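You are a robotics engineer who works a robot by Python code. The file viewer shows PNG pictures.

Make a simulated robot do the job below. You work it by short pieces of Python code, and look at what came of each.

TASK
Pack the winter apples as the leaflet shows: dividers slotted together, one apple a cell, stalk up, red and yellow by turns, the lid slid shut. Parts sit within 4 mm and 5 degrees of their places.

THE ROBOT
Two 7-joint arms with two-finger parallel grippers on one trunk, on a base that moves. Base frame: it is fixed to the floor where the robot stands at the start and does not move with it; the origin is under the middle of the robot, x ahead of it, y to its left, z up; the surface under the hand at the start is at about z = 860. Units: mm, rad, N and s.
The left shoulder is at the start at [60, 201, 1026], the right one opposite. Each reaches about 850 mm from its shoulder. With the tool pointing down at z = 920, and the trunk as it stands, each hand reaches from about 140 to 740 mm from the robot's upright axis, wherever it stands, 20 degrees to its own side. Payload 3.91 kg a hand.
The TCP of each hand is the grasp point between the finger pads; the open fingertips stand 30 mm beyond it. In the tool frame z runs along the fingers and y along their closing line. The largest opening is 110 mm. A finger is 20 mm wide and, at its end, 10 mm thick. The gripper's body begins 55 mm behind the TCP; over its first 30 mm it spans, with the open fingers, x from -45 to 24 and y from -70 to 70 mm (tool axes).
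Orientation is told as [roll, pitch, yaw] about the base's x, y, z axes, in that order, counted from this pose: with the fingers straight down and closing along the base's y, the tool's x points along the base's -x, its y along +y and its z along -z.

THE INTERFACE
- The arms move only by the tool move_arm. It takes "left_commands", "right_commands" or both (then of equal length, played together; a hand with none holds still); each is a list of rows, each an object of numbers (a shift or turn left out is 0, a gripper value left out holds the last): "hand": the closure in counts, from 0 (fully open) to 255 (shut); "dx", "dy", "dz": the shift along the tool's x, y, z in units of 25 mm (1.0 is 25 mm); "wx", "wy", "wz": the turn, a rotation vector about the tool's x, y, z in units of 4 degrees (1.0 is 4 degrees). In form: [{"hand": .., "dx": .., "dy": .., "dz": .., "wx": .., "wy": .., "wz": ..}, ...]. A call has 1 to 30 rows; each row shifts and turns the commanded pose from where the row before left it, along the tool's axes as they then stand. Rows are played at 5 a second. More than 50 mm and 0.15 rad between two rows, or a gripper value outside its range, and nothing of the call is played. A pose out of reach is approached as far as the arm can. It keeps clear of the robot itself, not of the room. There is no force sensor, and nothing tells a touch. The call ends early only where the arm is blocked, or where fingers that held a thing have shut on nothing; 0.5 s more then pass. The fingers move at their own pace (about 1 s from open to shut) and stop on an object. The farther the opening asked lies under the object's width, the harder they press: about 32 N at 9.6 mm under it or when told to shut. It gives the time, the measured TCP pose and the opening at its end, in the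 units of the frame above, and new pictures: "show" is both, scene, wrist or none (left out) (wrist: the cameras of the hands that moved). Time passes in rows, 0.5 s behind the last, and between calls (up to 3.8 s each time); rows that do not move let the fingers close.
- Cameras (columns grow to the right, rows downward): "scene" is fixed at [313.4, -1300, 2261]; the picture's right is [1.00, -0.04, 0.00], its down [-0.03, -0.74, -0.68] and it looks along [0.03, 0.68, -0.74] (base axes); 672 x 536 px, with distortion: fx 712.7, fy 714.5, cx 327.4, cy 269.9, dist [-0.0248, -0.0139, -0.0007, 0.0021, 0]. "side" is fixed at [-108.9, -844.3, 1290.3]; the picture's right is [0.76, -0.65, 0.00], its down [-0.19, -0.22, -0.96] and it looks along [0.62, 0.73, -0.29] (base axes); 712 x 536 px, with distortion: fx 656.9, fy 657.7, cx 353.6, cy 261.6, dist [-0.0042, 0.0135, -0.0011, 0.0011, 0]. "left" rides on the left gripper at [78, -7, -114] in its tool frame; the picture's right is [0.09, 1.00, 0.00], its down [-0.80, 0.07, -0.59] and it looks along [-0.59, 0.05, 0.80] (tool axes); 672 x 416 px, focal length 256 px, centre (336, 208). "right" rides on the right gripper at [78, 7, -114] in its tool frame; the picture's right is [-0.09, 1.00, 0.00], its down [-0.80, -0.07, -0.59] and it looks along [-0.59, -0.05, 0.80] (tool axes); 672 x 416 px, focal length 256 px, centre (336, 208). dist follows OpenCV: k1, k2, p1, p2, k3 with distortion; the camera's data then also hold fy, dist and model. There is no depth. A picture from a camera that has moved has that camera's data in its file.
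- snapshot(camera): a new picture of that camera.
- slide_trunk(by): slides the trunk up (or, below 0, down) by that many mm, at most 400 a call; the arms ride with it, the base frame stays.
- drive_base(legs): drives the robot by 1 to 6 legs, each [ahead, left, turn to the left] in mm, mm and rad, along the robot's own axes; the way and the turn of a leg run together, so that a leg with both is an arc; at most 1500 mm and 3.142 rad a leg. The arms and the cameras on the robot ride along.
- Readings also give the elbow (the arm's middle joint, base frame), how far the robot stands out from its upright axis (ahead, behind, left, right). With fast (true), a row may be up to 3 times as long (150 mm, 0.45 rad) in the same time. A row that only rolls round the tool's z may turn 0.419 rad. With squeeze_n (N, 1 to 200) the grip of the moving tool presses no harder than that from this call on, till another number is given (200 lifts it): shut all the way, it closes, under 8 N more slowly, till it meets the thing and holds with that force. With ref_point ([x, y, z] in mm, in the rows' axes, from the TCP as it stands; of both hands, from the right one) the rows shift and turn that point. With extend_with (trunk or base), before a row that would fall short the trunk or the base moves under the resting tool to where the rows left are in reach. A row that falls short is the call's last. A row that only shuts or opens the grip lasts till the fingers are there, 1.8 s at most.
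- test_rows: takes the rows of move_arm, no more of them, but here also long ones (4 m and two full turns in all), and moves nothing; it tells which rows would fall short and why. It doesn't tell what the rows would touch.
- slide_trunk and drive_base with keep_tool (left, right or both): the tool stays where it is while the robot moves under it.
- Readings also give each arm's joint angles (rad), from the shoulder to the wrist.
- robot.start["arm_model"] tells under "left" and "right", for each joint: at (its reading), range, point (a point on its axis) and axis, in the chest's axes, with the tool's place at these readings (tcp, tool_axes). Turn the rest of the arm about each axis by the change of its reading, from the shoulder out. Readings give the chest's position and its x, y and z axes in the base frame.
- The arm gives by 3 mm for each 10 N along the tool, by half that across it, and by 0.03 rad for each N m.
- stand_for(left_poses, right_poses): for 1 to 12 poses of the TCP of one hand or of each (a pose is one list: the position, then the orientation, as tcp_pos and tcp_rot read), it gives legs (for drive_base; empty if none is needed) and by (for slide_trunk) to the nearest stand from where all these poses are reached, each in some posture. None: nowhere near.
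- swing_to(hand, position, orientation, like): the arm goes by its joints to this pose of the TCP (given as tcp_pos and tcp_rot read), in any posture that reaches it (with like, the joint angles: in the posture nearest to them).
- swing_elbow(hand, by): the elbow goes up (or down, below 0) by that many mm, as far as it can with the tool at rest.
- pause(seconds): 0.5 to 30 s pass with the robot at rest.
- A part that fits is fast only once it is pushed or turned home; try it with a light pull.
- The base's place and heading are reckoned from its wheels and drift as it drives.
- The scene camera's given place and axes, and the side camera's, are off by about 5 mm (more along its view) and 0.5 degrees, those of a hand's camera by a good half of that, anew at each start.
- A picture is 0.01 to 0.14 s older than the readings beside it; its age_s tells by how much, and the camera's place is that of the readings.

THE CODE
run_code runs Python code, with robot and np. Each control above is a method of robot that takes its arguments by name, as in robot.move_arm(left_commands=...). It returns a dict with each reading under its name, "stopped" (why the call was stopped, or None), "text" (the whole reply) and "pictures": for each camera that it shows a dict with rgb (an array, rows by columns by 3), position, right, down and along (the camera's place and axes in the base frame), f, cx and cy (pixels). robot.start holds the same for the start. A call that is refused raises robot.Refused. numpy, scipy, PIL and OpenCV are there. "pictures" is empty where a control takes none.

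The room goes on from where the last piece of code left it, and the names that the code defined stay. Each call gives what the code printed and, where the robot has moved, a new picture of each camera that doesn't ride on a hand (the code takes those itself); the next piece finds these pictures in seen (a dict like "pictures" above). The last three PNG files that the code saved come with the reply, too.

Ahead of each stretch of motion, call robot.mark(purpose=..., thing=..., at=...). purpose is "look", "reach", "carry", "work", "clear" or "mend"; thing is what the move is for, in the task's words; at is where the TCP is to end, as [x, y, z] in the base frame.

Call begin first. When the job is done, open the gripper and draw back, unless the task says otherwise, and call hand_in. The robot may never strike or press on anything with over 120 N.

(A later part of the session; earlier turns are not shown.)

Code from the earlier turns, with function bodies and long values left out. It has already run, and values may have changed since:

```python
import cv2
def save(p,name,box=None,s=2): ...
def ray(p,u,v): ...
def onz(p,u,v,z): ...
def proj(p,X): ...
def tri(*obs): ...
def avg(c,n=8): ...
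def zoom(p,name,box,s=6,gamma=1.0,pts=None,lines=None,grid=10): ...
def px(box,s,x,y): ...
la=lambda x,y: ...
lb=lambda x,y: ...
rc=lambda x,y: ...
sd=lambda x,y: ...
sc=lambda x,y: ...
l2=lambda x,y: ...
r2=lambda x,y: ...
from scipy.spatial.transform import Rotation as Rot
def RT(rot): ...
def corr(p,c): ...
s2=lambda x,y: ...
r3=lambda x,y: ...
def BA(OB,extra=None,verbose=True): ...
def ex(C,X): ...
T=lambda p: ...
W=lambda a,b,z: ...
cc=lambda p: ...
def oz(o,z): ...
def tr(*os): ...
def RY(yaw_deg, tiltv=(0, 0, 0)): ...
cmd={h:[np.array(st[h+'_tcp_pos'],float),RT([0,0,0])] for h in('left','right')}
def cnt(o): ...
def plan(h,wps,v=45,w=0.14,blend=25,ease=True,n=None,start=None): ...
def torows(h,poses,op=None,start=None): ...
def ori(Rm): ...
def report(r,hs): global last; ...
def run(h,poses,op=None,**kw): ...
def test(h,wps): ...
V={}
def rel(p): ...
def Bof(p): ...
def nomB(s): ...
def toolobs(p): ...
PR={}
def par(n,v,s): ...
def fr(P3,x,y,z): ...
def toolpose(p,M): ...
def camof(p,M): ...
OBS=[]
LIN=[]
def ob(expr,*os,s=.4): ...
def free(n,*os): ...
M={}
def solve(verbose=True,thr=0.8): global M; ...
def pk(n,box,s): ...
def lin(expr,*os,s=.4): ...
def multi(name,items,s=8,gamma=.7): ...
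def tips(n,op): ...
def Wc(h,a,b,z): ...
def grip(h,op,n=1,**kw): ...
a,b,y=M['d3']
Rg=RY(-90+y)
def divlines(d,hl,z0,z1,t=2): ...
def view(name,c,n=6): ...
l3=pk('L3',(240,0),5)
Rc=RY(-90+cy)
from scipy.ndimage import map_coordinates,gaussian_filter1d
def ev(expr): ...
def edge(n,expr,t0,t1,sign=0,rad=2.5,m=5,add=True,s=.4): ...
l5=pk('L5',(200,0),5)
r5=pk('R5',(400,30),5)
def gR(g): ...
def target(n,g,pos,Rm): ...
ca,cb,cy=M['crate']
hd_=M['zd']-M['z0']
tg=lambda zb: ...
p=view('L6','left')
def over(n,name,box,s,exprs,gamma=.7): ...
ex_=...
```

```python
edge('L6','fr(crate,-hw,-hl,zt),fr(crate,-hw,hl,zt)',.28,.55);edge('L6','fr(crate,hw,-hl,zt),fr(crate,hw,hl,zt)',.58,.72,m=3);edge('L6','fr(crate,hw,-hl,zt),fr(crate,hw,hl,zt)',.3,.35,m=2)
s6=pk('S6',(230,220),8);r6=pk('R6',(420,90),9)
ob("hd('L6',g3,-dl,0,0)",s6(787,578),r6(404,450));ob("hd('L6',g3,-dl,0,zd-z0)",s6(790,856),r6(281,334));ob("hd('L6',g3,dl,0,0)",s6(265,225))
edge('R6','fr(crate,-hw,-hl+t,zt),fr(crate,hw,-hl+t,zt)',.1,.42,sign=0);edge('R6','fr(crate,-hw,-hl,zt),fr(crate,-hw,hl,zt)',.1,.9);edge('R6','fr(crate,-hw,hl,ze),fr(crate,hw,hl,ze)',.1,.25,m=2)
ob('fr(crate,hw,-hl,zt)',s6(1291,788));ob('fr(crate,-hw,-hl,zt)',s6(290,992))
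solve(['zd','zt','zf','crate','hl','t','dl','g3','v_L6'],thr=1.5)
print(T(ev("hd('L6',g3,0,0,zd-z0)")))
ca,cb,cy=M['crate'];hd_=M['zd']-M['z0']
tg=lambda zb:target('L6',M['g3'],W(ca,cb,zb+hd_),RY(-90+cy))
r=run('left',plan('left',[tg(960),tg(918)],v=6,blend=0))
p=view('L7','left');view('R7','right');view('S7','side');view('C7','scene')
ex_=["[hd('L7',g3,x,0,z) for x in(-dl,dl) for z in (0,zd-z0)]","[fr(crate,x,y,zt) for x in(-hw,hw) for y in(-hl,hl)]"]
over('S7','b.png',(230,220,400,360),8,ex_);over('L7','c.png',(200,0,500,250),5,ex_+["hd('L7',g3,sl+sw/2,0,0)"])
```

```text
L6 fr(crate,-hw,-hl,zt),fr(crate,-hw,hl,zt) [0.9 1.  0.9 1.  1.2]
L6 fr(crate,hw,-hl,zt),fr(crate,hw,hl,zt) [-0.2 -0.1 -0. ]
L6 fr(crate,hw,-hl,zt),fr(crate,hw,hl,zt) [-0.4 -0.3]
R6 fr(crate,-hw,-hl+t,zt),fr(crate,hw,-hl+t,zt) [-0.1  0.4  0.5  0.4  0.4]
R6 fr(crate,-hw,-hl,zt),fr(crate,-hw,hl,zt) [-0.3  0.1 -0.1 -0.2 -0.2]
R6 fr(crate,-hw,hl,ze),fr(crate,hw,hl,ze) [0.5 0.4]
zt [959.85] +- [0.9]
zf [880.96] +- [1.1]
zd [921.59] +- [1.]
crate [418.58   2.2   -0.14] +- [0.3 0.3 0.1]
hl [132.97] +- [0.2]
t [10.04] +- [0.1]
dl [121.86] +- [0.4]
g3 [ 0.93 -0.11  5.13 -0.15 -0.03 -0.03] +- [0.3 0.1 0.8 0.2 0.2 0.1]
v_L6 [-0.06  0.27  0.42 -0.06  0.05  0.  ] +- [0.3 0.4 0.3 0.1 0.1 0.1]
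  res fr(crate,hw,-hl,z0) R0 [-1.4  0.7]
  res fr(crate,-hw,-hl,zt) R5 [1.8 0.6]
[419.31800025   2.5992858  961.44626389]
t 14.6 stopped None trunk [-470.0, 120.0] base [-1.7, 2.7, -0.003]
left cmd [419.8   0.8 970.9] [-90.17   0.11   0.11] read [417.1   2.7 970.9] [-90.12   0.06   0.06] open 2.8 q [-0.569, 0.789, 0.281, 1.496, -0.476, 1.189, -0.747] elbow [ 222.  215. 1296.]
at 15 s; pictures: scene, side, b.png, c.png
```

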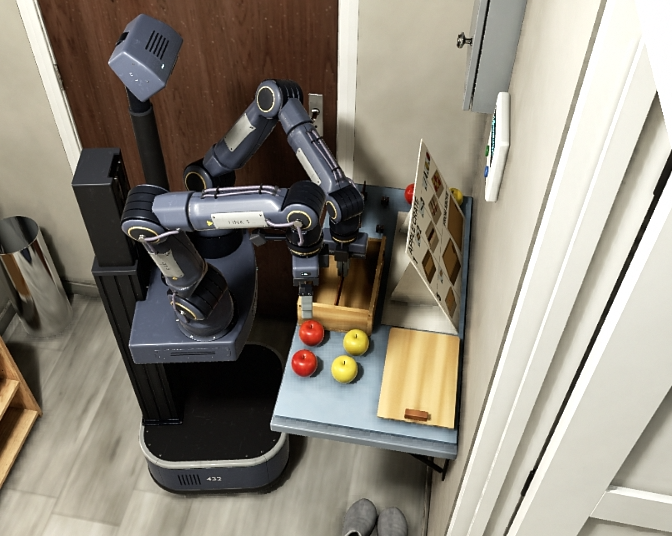

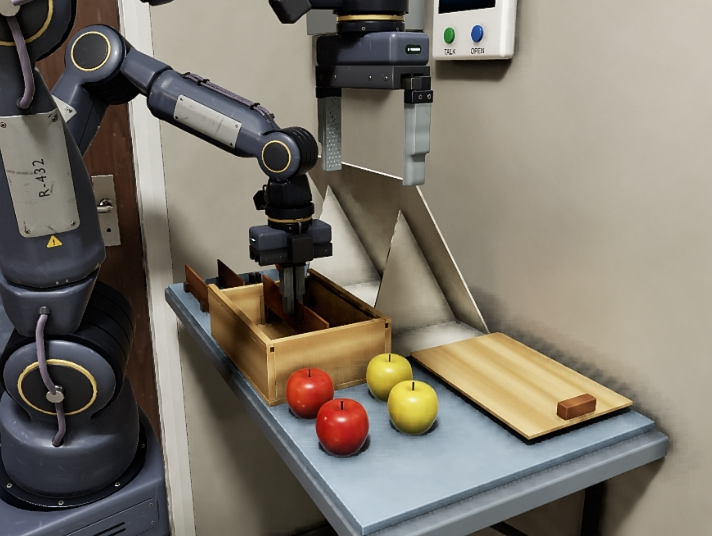

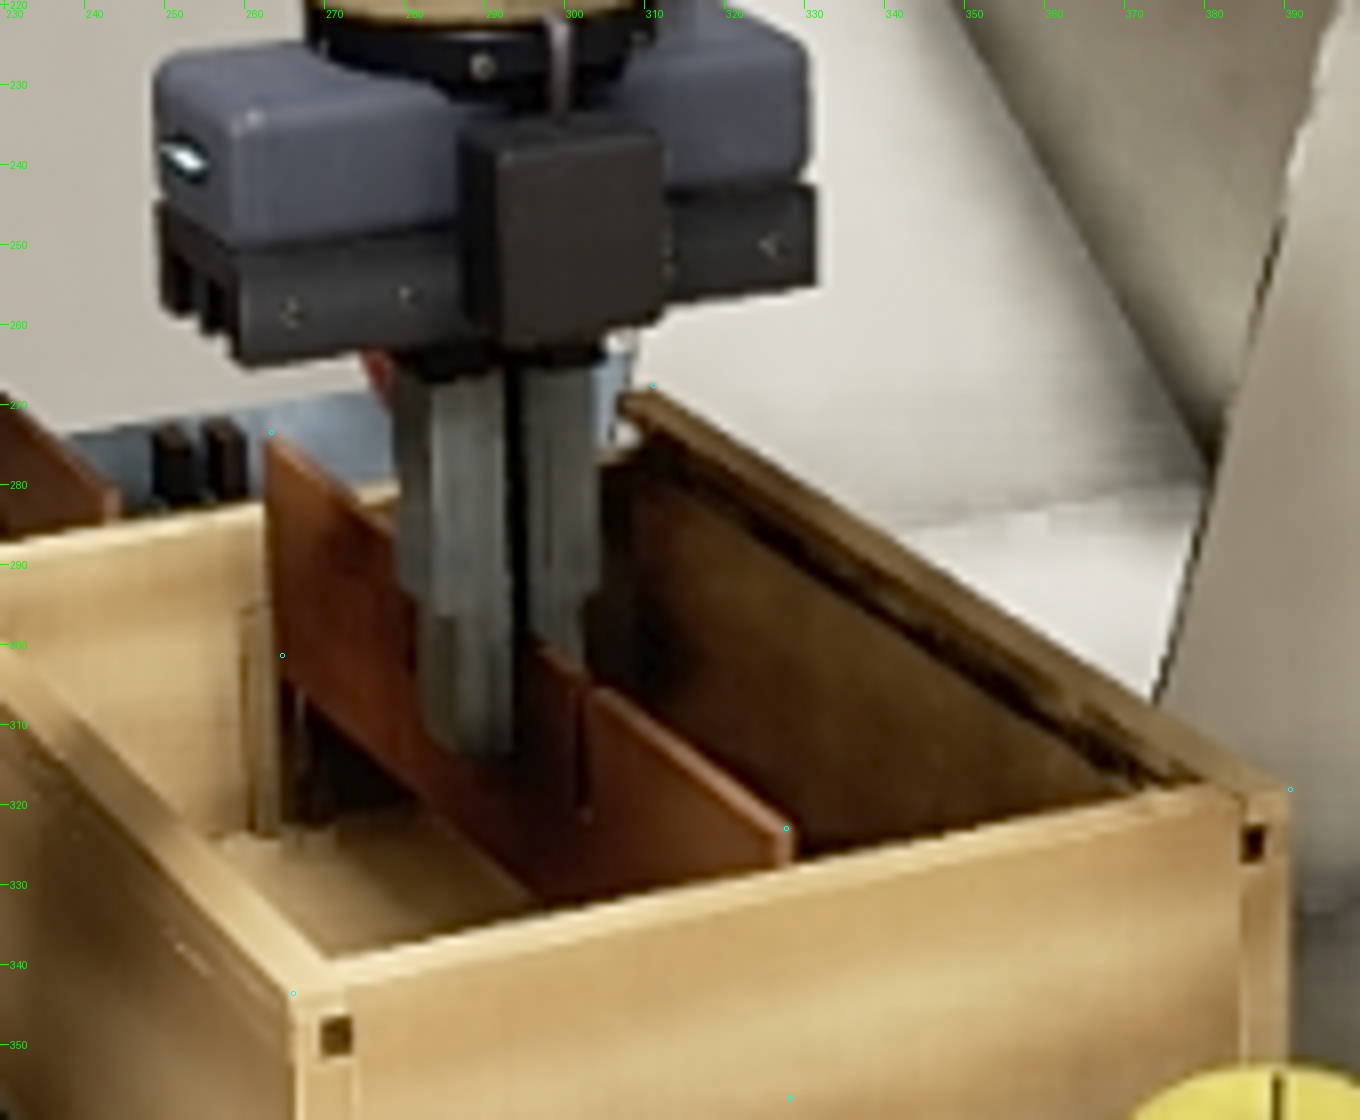

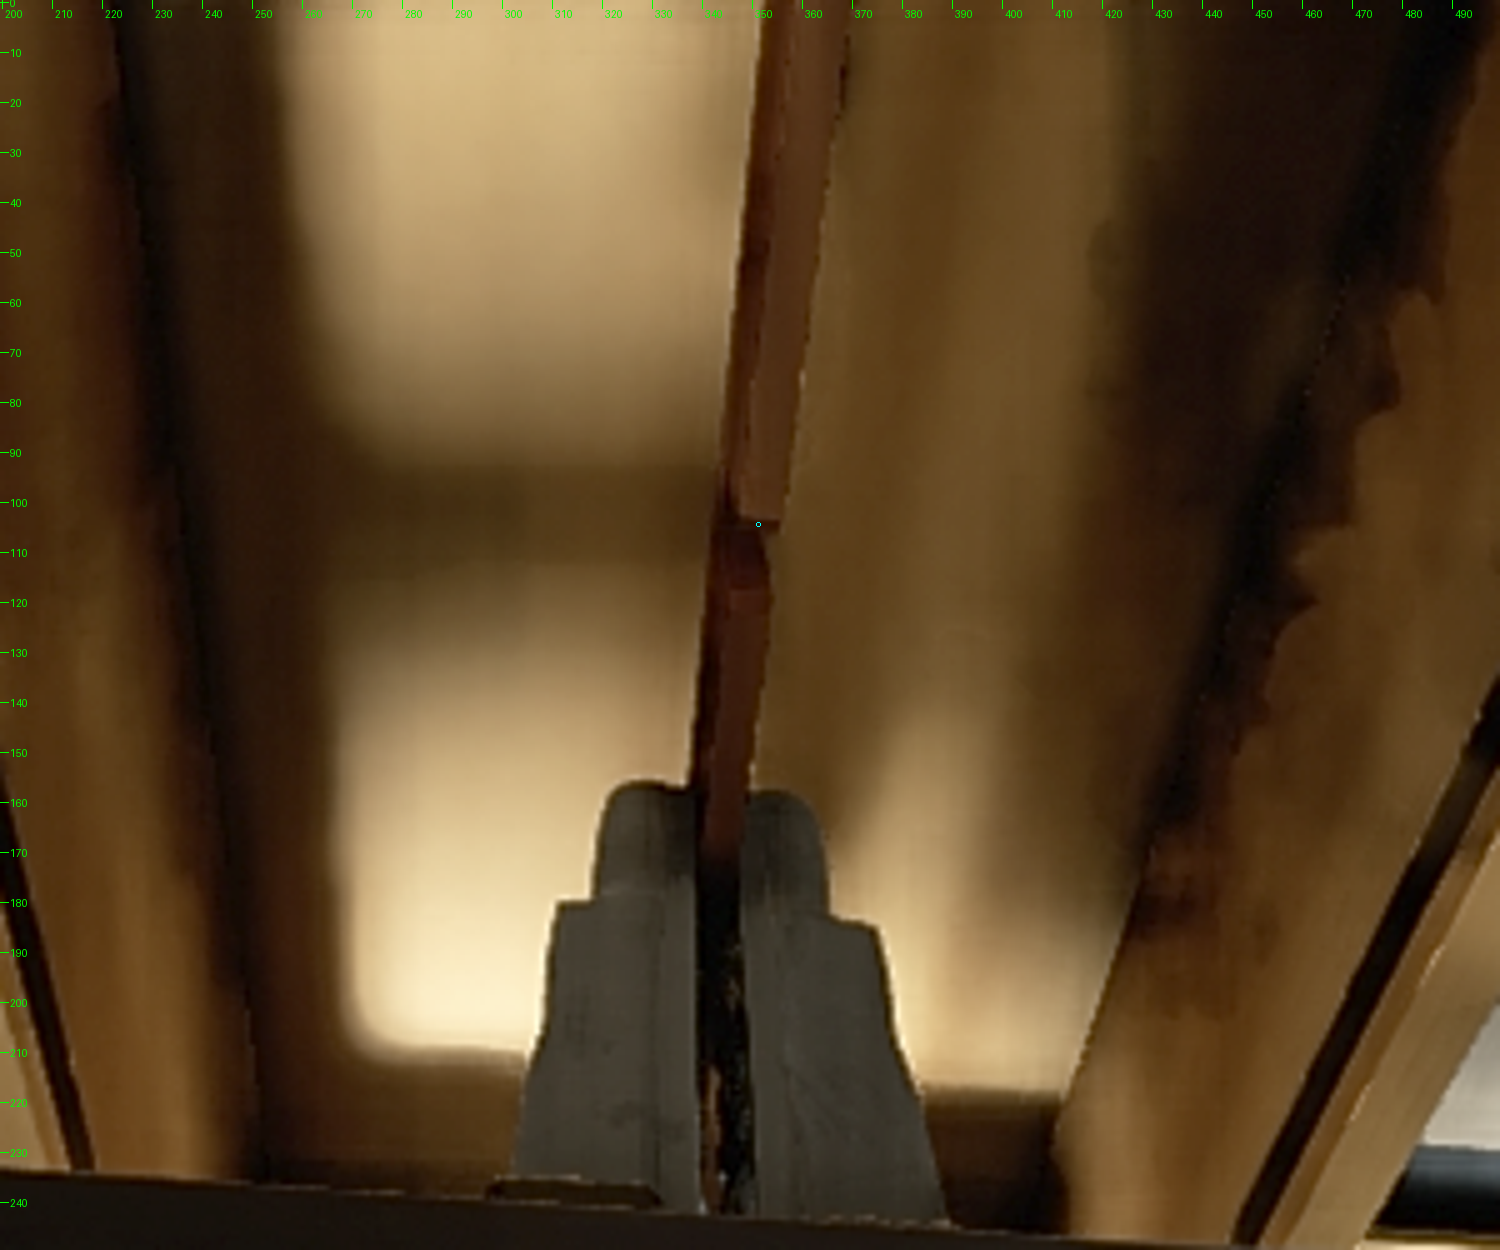

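```python
r=run('left',plan('left',[tg(M['zf']-2)],v=9,blend=0))
p=view('L8','left');view('R8','right');view('S8','side');view('C8','scene');rel(p)
ex_=["[hd('L8',g3,x,0,z) for x in(-dl,dl) for z in (0,zd-z0)]","[fr(crate,x,y,zt) for x in(-hw,hw) for y in(-hl,hl)]"]
over('S8','b.png',(230,220,400,360),8,ex_);over('L8','c.png',(200,0,500,250),4,ex_+["hd('L8',g3,sl+sw/2,0,0)"])
```

```text
t 16.4 stopped None trunk [-470.0, 120.0] base [-1.7, 2.7, -0.003]
left cmd [419.8   0.8 931.9] [-90.17   0.11   0.11] read [418.2   1.9 935.8] [-90.12   0.06   0.06] open 2.8 q [-0.559, 0.838, 0.26, 1.541, -0.504, 1.094, -0.728] elbow [ 233.  209. 1286.]
cam in cmd [  77.6   -9.3 -117.8] [ 0.0901  0.9959 -0.0003] [-0.593   0.0538  0.8034]
at 16 s; pictures: scene, side, b.png, c.png
```

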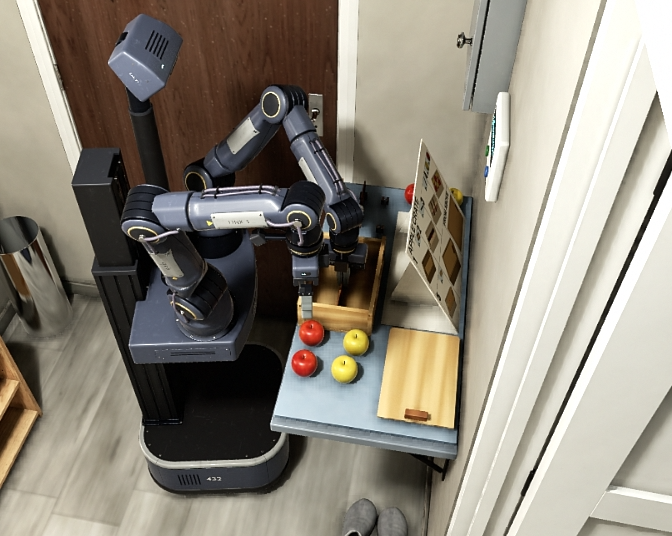

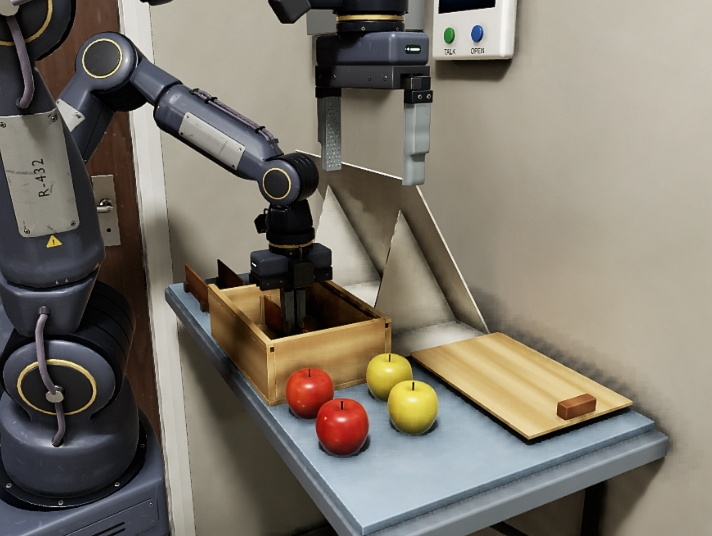

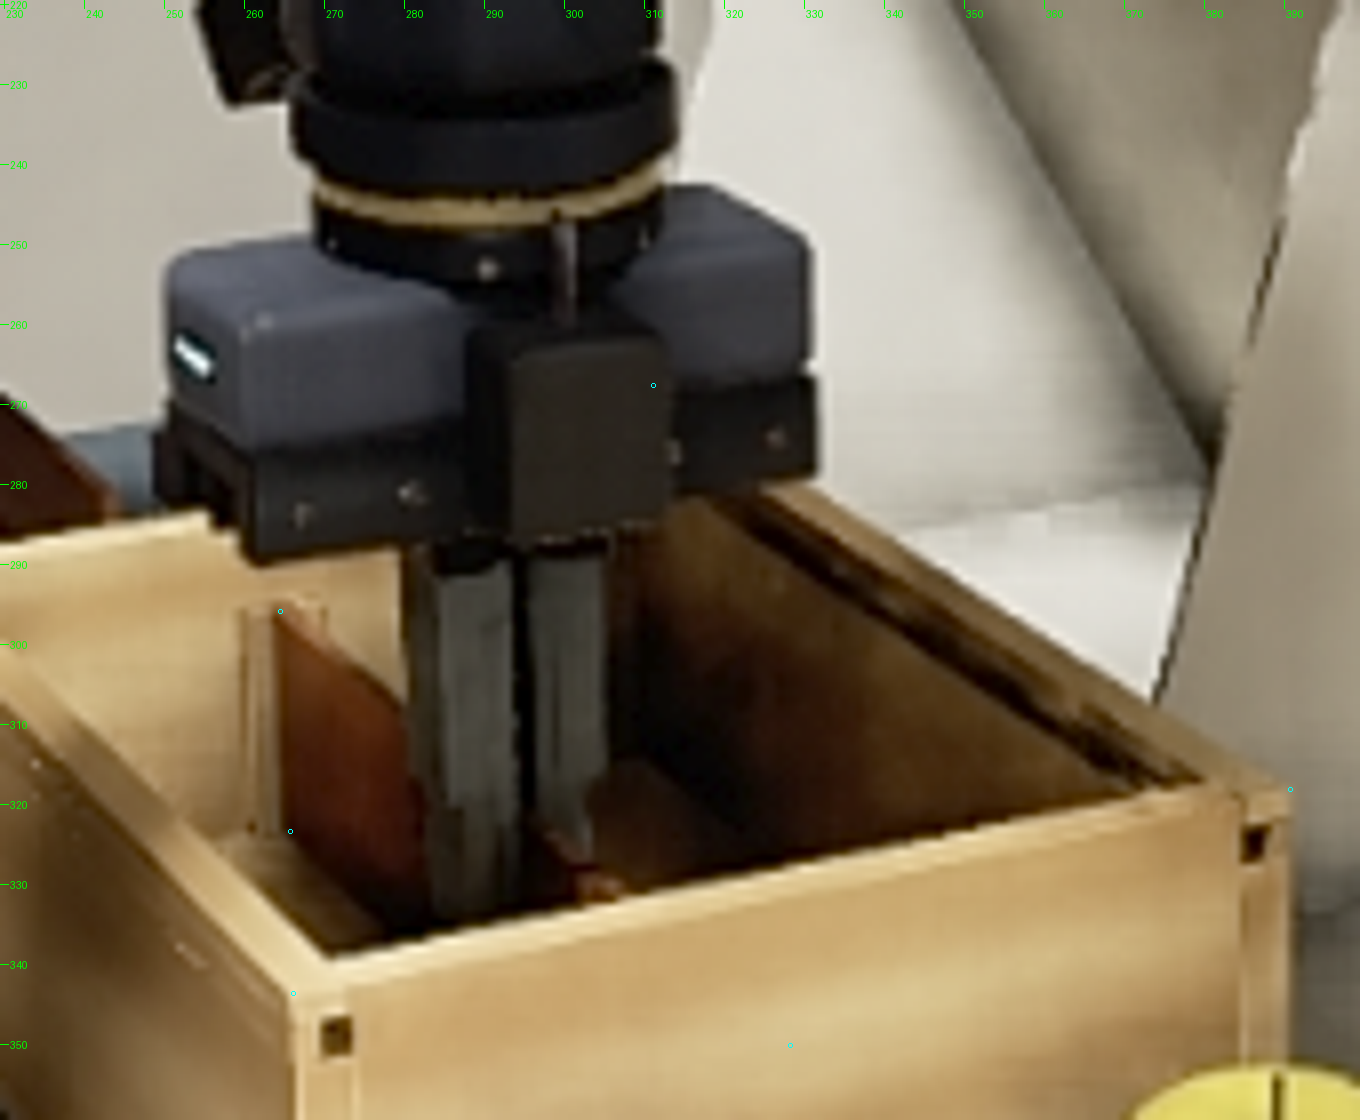

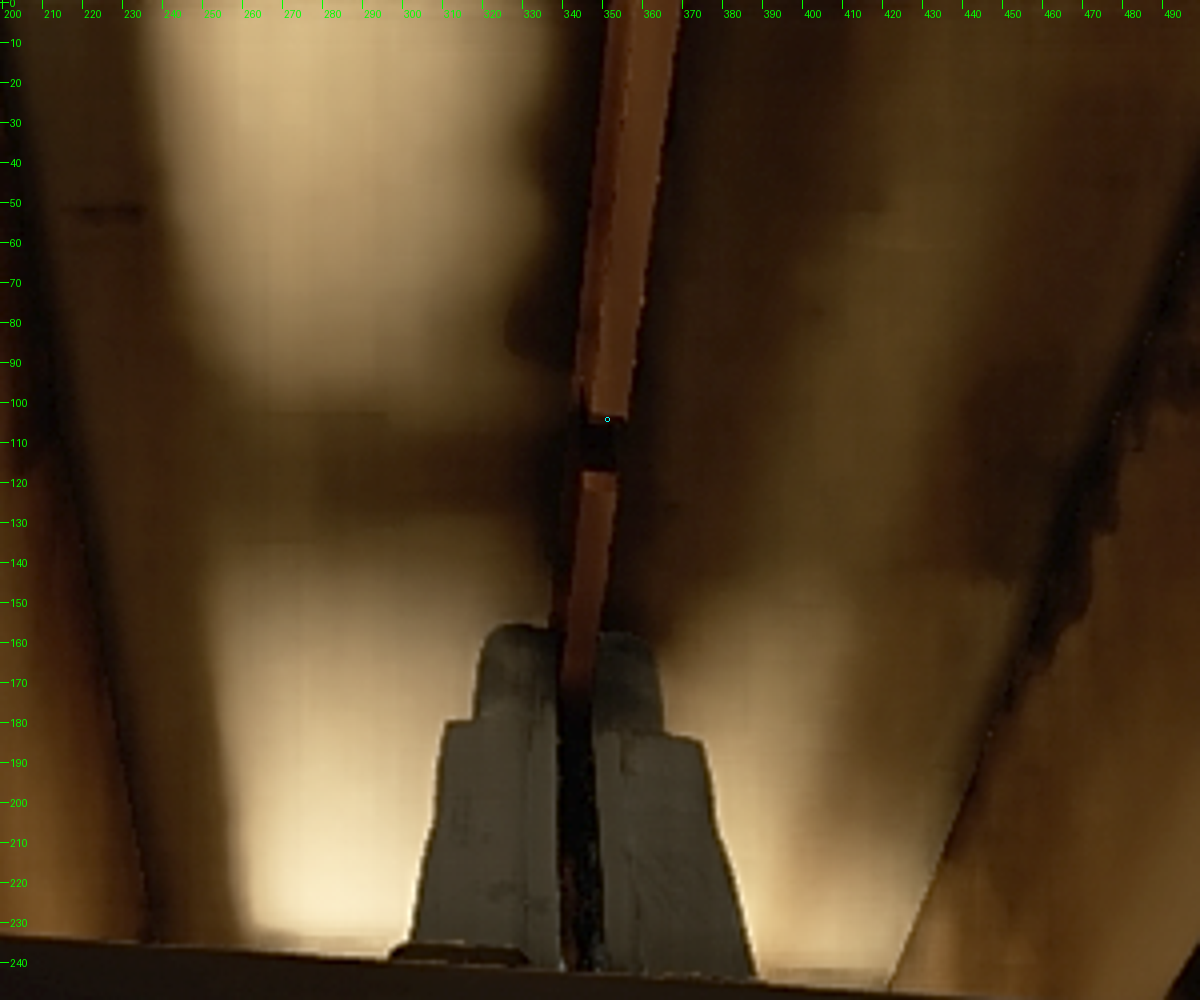

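```python
robot.mark(purpose='clear',thing='long divider',at=W(419,2,1005).tolist())
grip('left',24)
a,b,y=M['d2'];Rg=RY(-90+y);b-=22
robot.mark(purpose='reach',thing='cross divider',at=W(a,b,927).tolist())
c0=T(cmd['left'][0])
r=run('left',plan('left',[(W(c0[0],c0[1],1012),Rg),(Wc('left',a,170,1012),Rg),(Wc('left',a,b,975),Rg),(Wc('left',a,b,M['zd']+5),Rg)],v=38,blend=18))
p=view('L9','left');view('R9','right');view('S9','side');view('C9','scene');rel(p)
over('L9','a.png',(140,0,500,250),4,["[fr(d2,x,y,zd) for x in(-2,2) for y in(-60,-40,-20,0,20,40)]","[fr(d1,dt/2,y,z) for y in(-ds,-3,3) for z in (z0,zd)]","W(*lb_)"])
over('R9','b.png',(440,60,640,200),7,["[fr(crate,0,y,931) for y in(-dl,-sl,sl,dl)]"])
```

```text
t 17.2 stopped None trunk [-470.0, 120.0] base [-1.7, 2.7, -0.003]
left cmd [419.8   0.8 931.9] [-90.17   0.11   0.11] read [417.6   1.6 932.7] [-90.12   0.17   0.06] open 23.7 q [-0.559, 0.84, 0.26, 1.543, -0.506, 1.091, -0.726] elbow [ 235.  210. 1285.]
t 20.2 stopped None trunk [-470.0, 120.0] base [-1.7, 2.7, -0.003]
left cmd [420.8 289.7 926.1] [-90.13   0.     0.  ] read [418.3 291.2 927.7] [-90.12   0.06   0.11] open 23.7 q [0.012, 0.531, 0.162, 1.719, -0.513, 1.011, -1.361] elbow [ 160.  347. 1302.]
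cam in cmd [  77.8   -8.4 -114.7] [0.0864 0.9962 0.0032] [-0.5936  0.0489  0.8033]
at 20 s; pictures: scene, side, a.png, b.png
```

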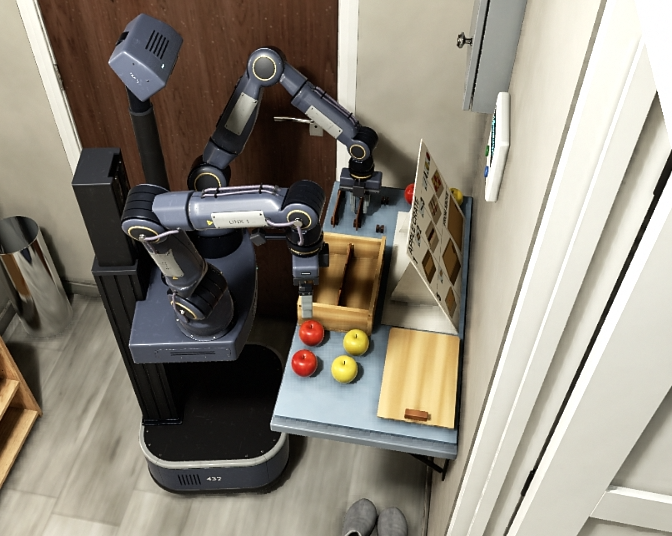

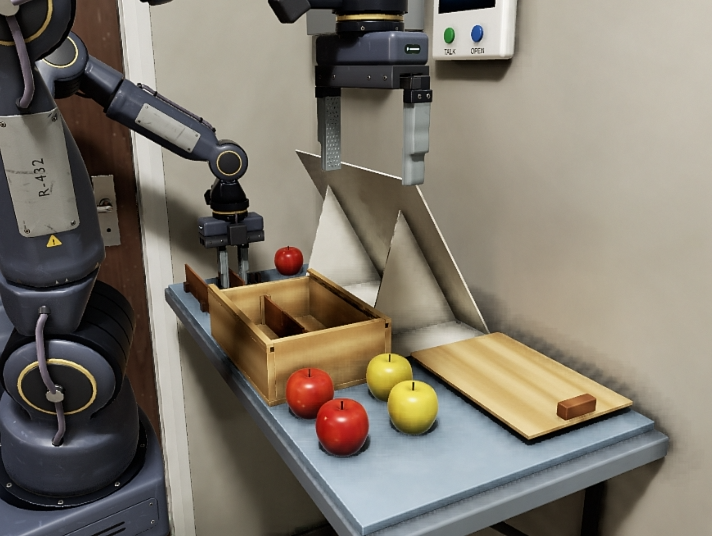

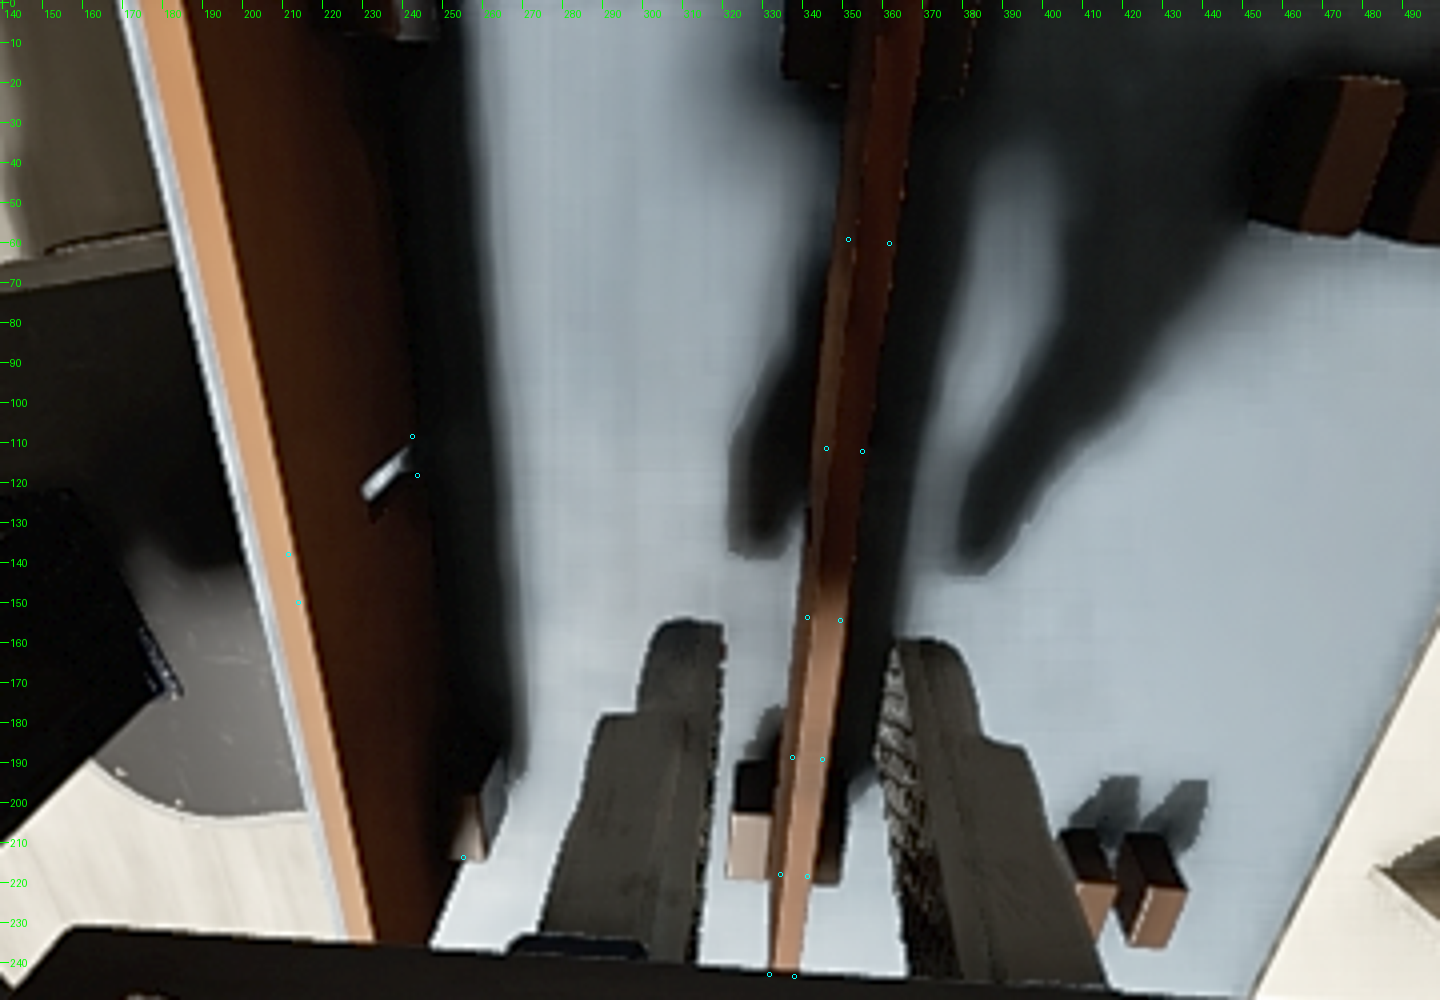

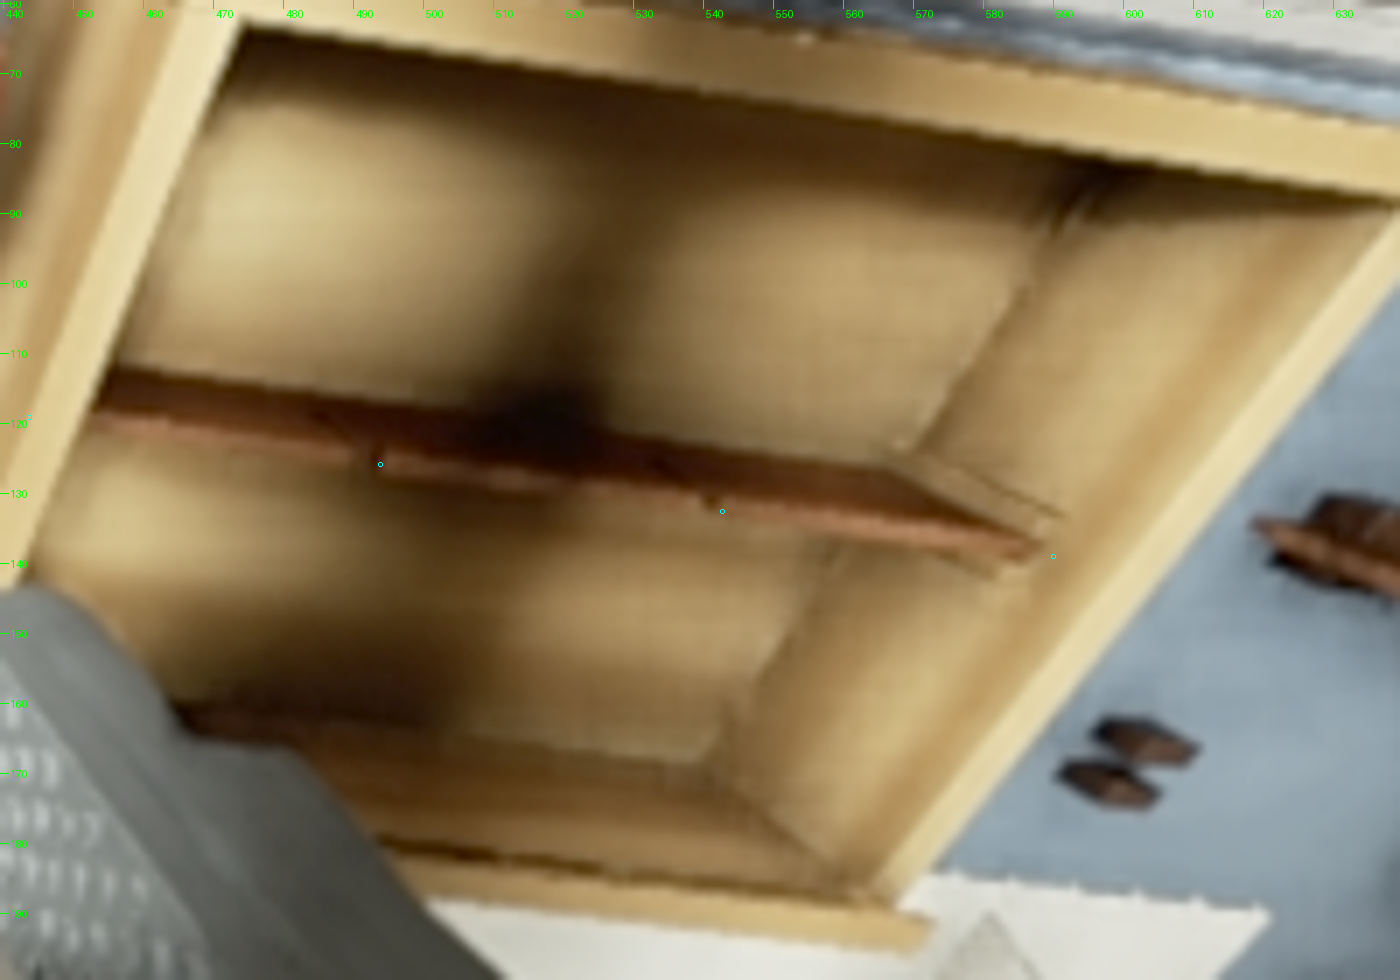

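```python
def shift(n1,n2,box):
    g=[cv2.cvtColor(V[n]['rgb'],cv2.COLOR_RGB2GRAY).astype(np.float32)[box[1]:box[3],box[0]:box[2]] for n in(n1,n2)]
    try: return cv2.findTransformECC(g[0],g[1],np.eye(2,3,dtype=np.float32),cv2.MOTION_TRANSLATION,(3,100,1e-5),None,1)[1][:,2].round(2)
    except Exception as e: return None
def cratechk(n): print('crate shift px',[shift('S0',n,b) for b in((262,340,282,360),(378,310,394,332),(204,280,220,292),(262,395,280,410))])
cratechk('S9')
print([shift('R0','R9',b) for b in((400,50,440,100),(615,195,668,232),(460,45,490,70),(640,75,668,93),(560,183,580,200))])
grip('left',0)
view('L10','left')
ca,cb,cy=M['crate'];Rc=RY(cy);sb=cb-M['sl']
robot.mark(purpose='carry',thing='cross divider',at=W(ca+22,sb,936).tolist())
r=run('left',plan('left',[(Wc('left',a,b,990),Rg),(Wc('left',a+3,240,1030),RY(-80)),(Wc('left',ca+22,sb+10,1030),RY(-3)),(Wc('left',ca+22,sb,1017),Rc)],v=38,blend=16))
p=view('L11','left');view('R11','right');view('S11','side');view('C11','scene');rel(p)
par('g2',[22.5,0,5,0,0,0],[1.5,.3,1,.5,1,.3])
ex_=["[hd('L11',g2,x,0,z) for x in(-ds,ds) for z in (0,zd-z0)]","[hd('L11',g2,x,0,zd-z0) for x in(-3,3)]","[fr(crate,0,y+d,931) for y in(-sl,sl) for d in (-3.5,3.5)]"]
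over('L11','a.png',(180,0,520,250),4,ex_,.6);over('R11','b.png',(440,50,600,210),8,ex_);over('S11','c.png',(230,220,400,360),8,ex_)
```

```text
crate shift px [array([0.11, 0.02], dtype=float32), array([0.18, 0.01], dtype=float32), array([0.21, 0.14], dtype=float32), array([0.14, 0.08], dtype=float32)]
[array([-0.69, -0.03], dtype=float32), array([-0.55,  0.03], dtype=float32), array([-1.01, -0.14], dtype=float32), array([-0.94, -0.13], dtype=float32), array([-0.77, -0.32], dtype=float32)]
t 20.9 stopped None trunk [-470.0, 120.0] base [-1.7, 2.7, -0.003]
left cmd [420.8 289.7 926.1] [-90.13   0.     0.  ] read [418.4 291.  928. ] [-90.12   0.06   0.11] open 2.9 q [0.01, 0.531, 0.162, 1.719, -0.513, 1.012, -1.361] elbow [ 160.  347. 1302.]
t 24.5 stopped None trunk [-470.0, 120.0] base [-1.7, 2.7, -0.003]
left cmd [ 441.6  -38.7 1016.5] [-0.14  0.    0.  ] read [ 440.3  -38.5 1018.3] [-0.34  0.06 -0.11] open 3.1 q [-0.806, 0.841, 0.014, 1.244, -0.258, 1.321, 0.688] elbow [ 207.  157. 1302.]
cam in cmd [  78.2   -6.7 -114.5] [ 0.084   0.9965 -0.0019] [-0.5948  0.0517  0.8022]
at 25 s; pictures: scene, side, a.png, b.png, c.png
```

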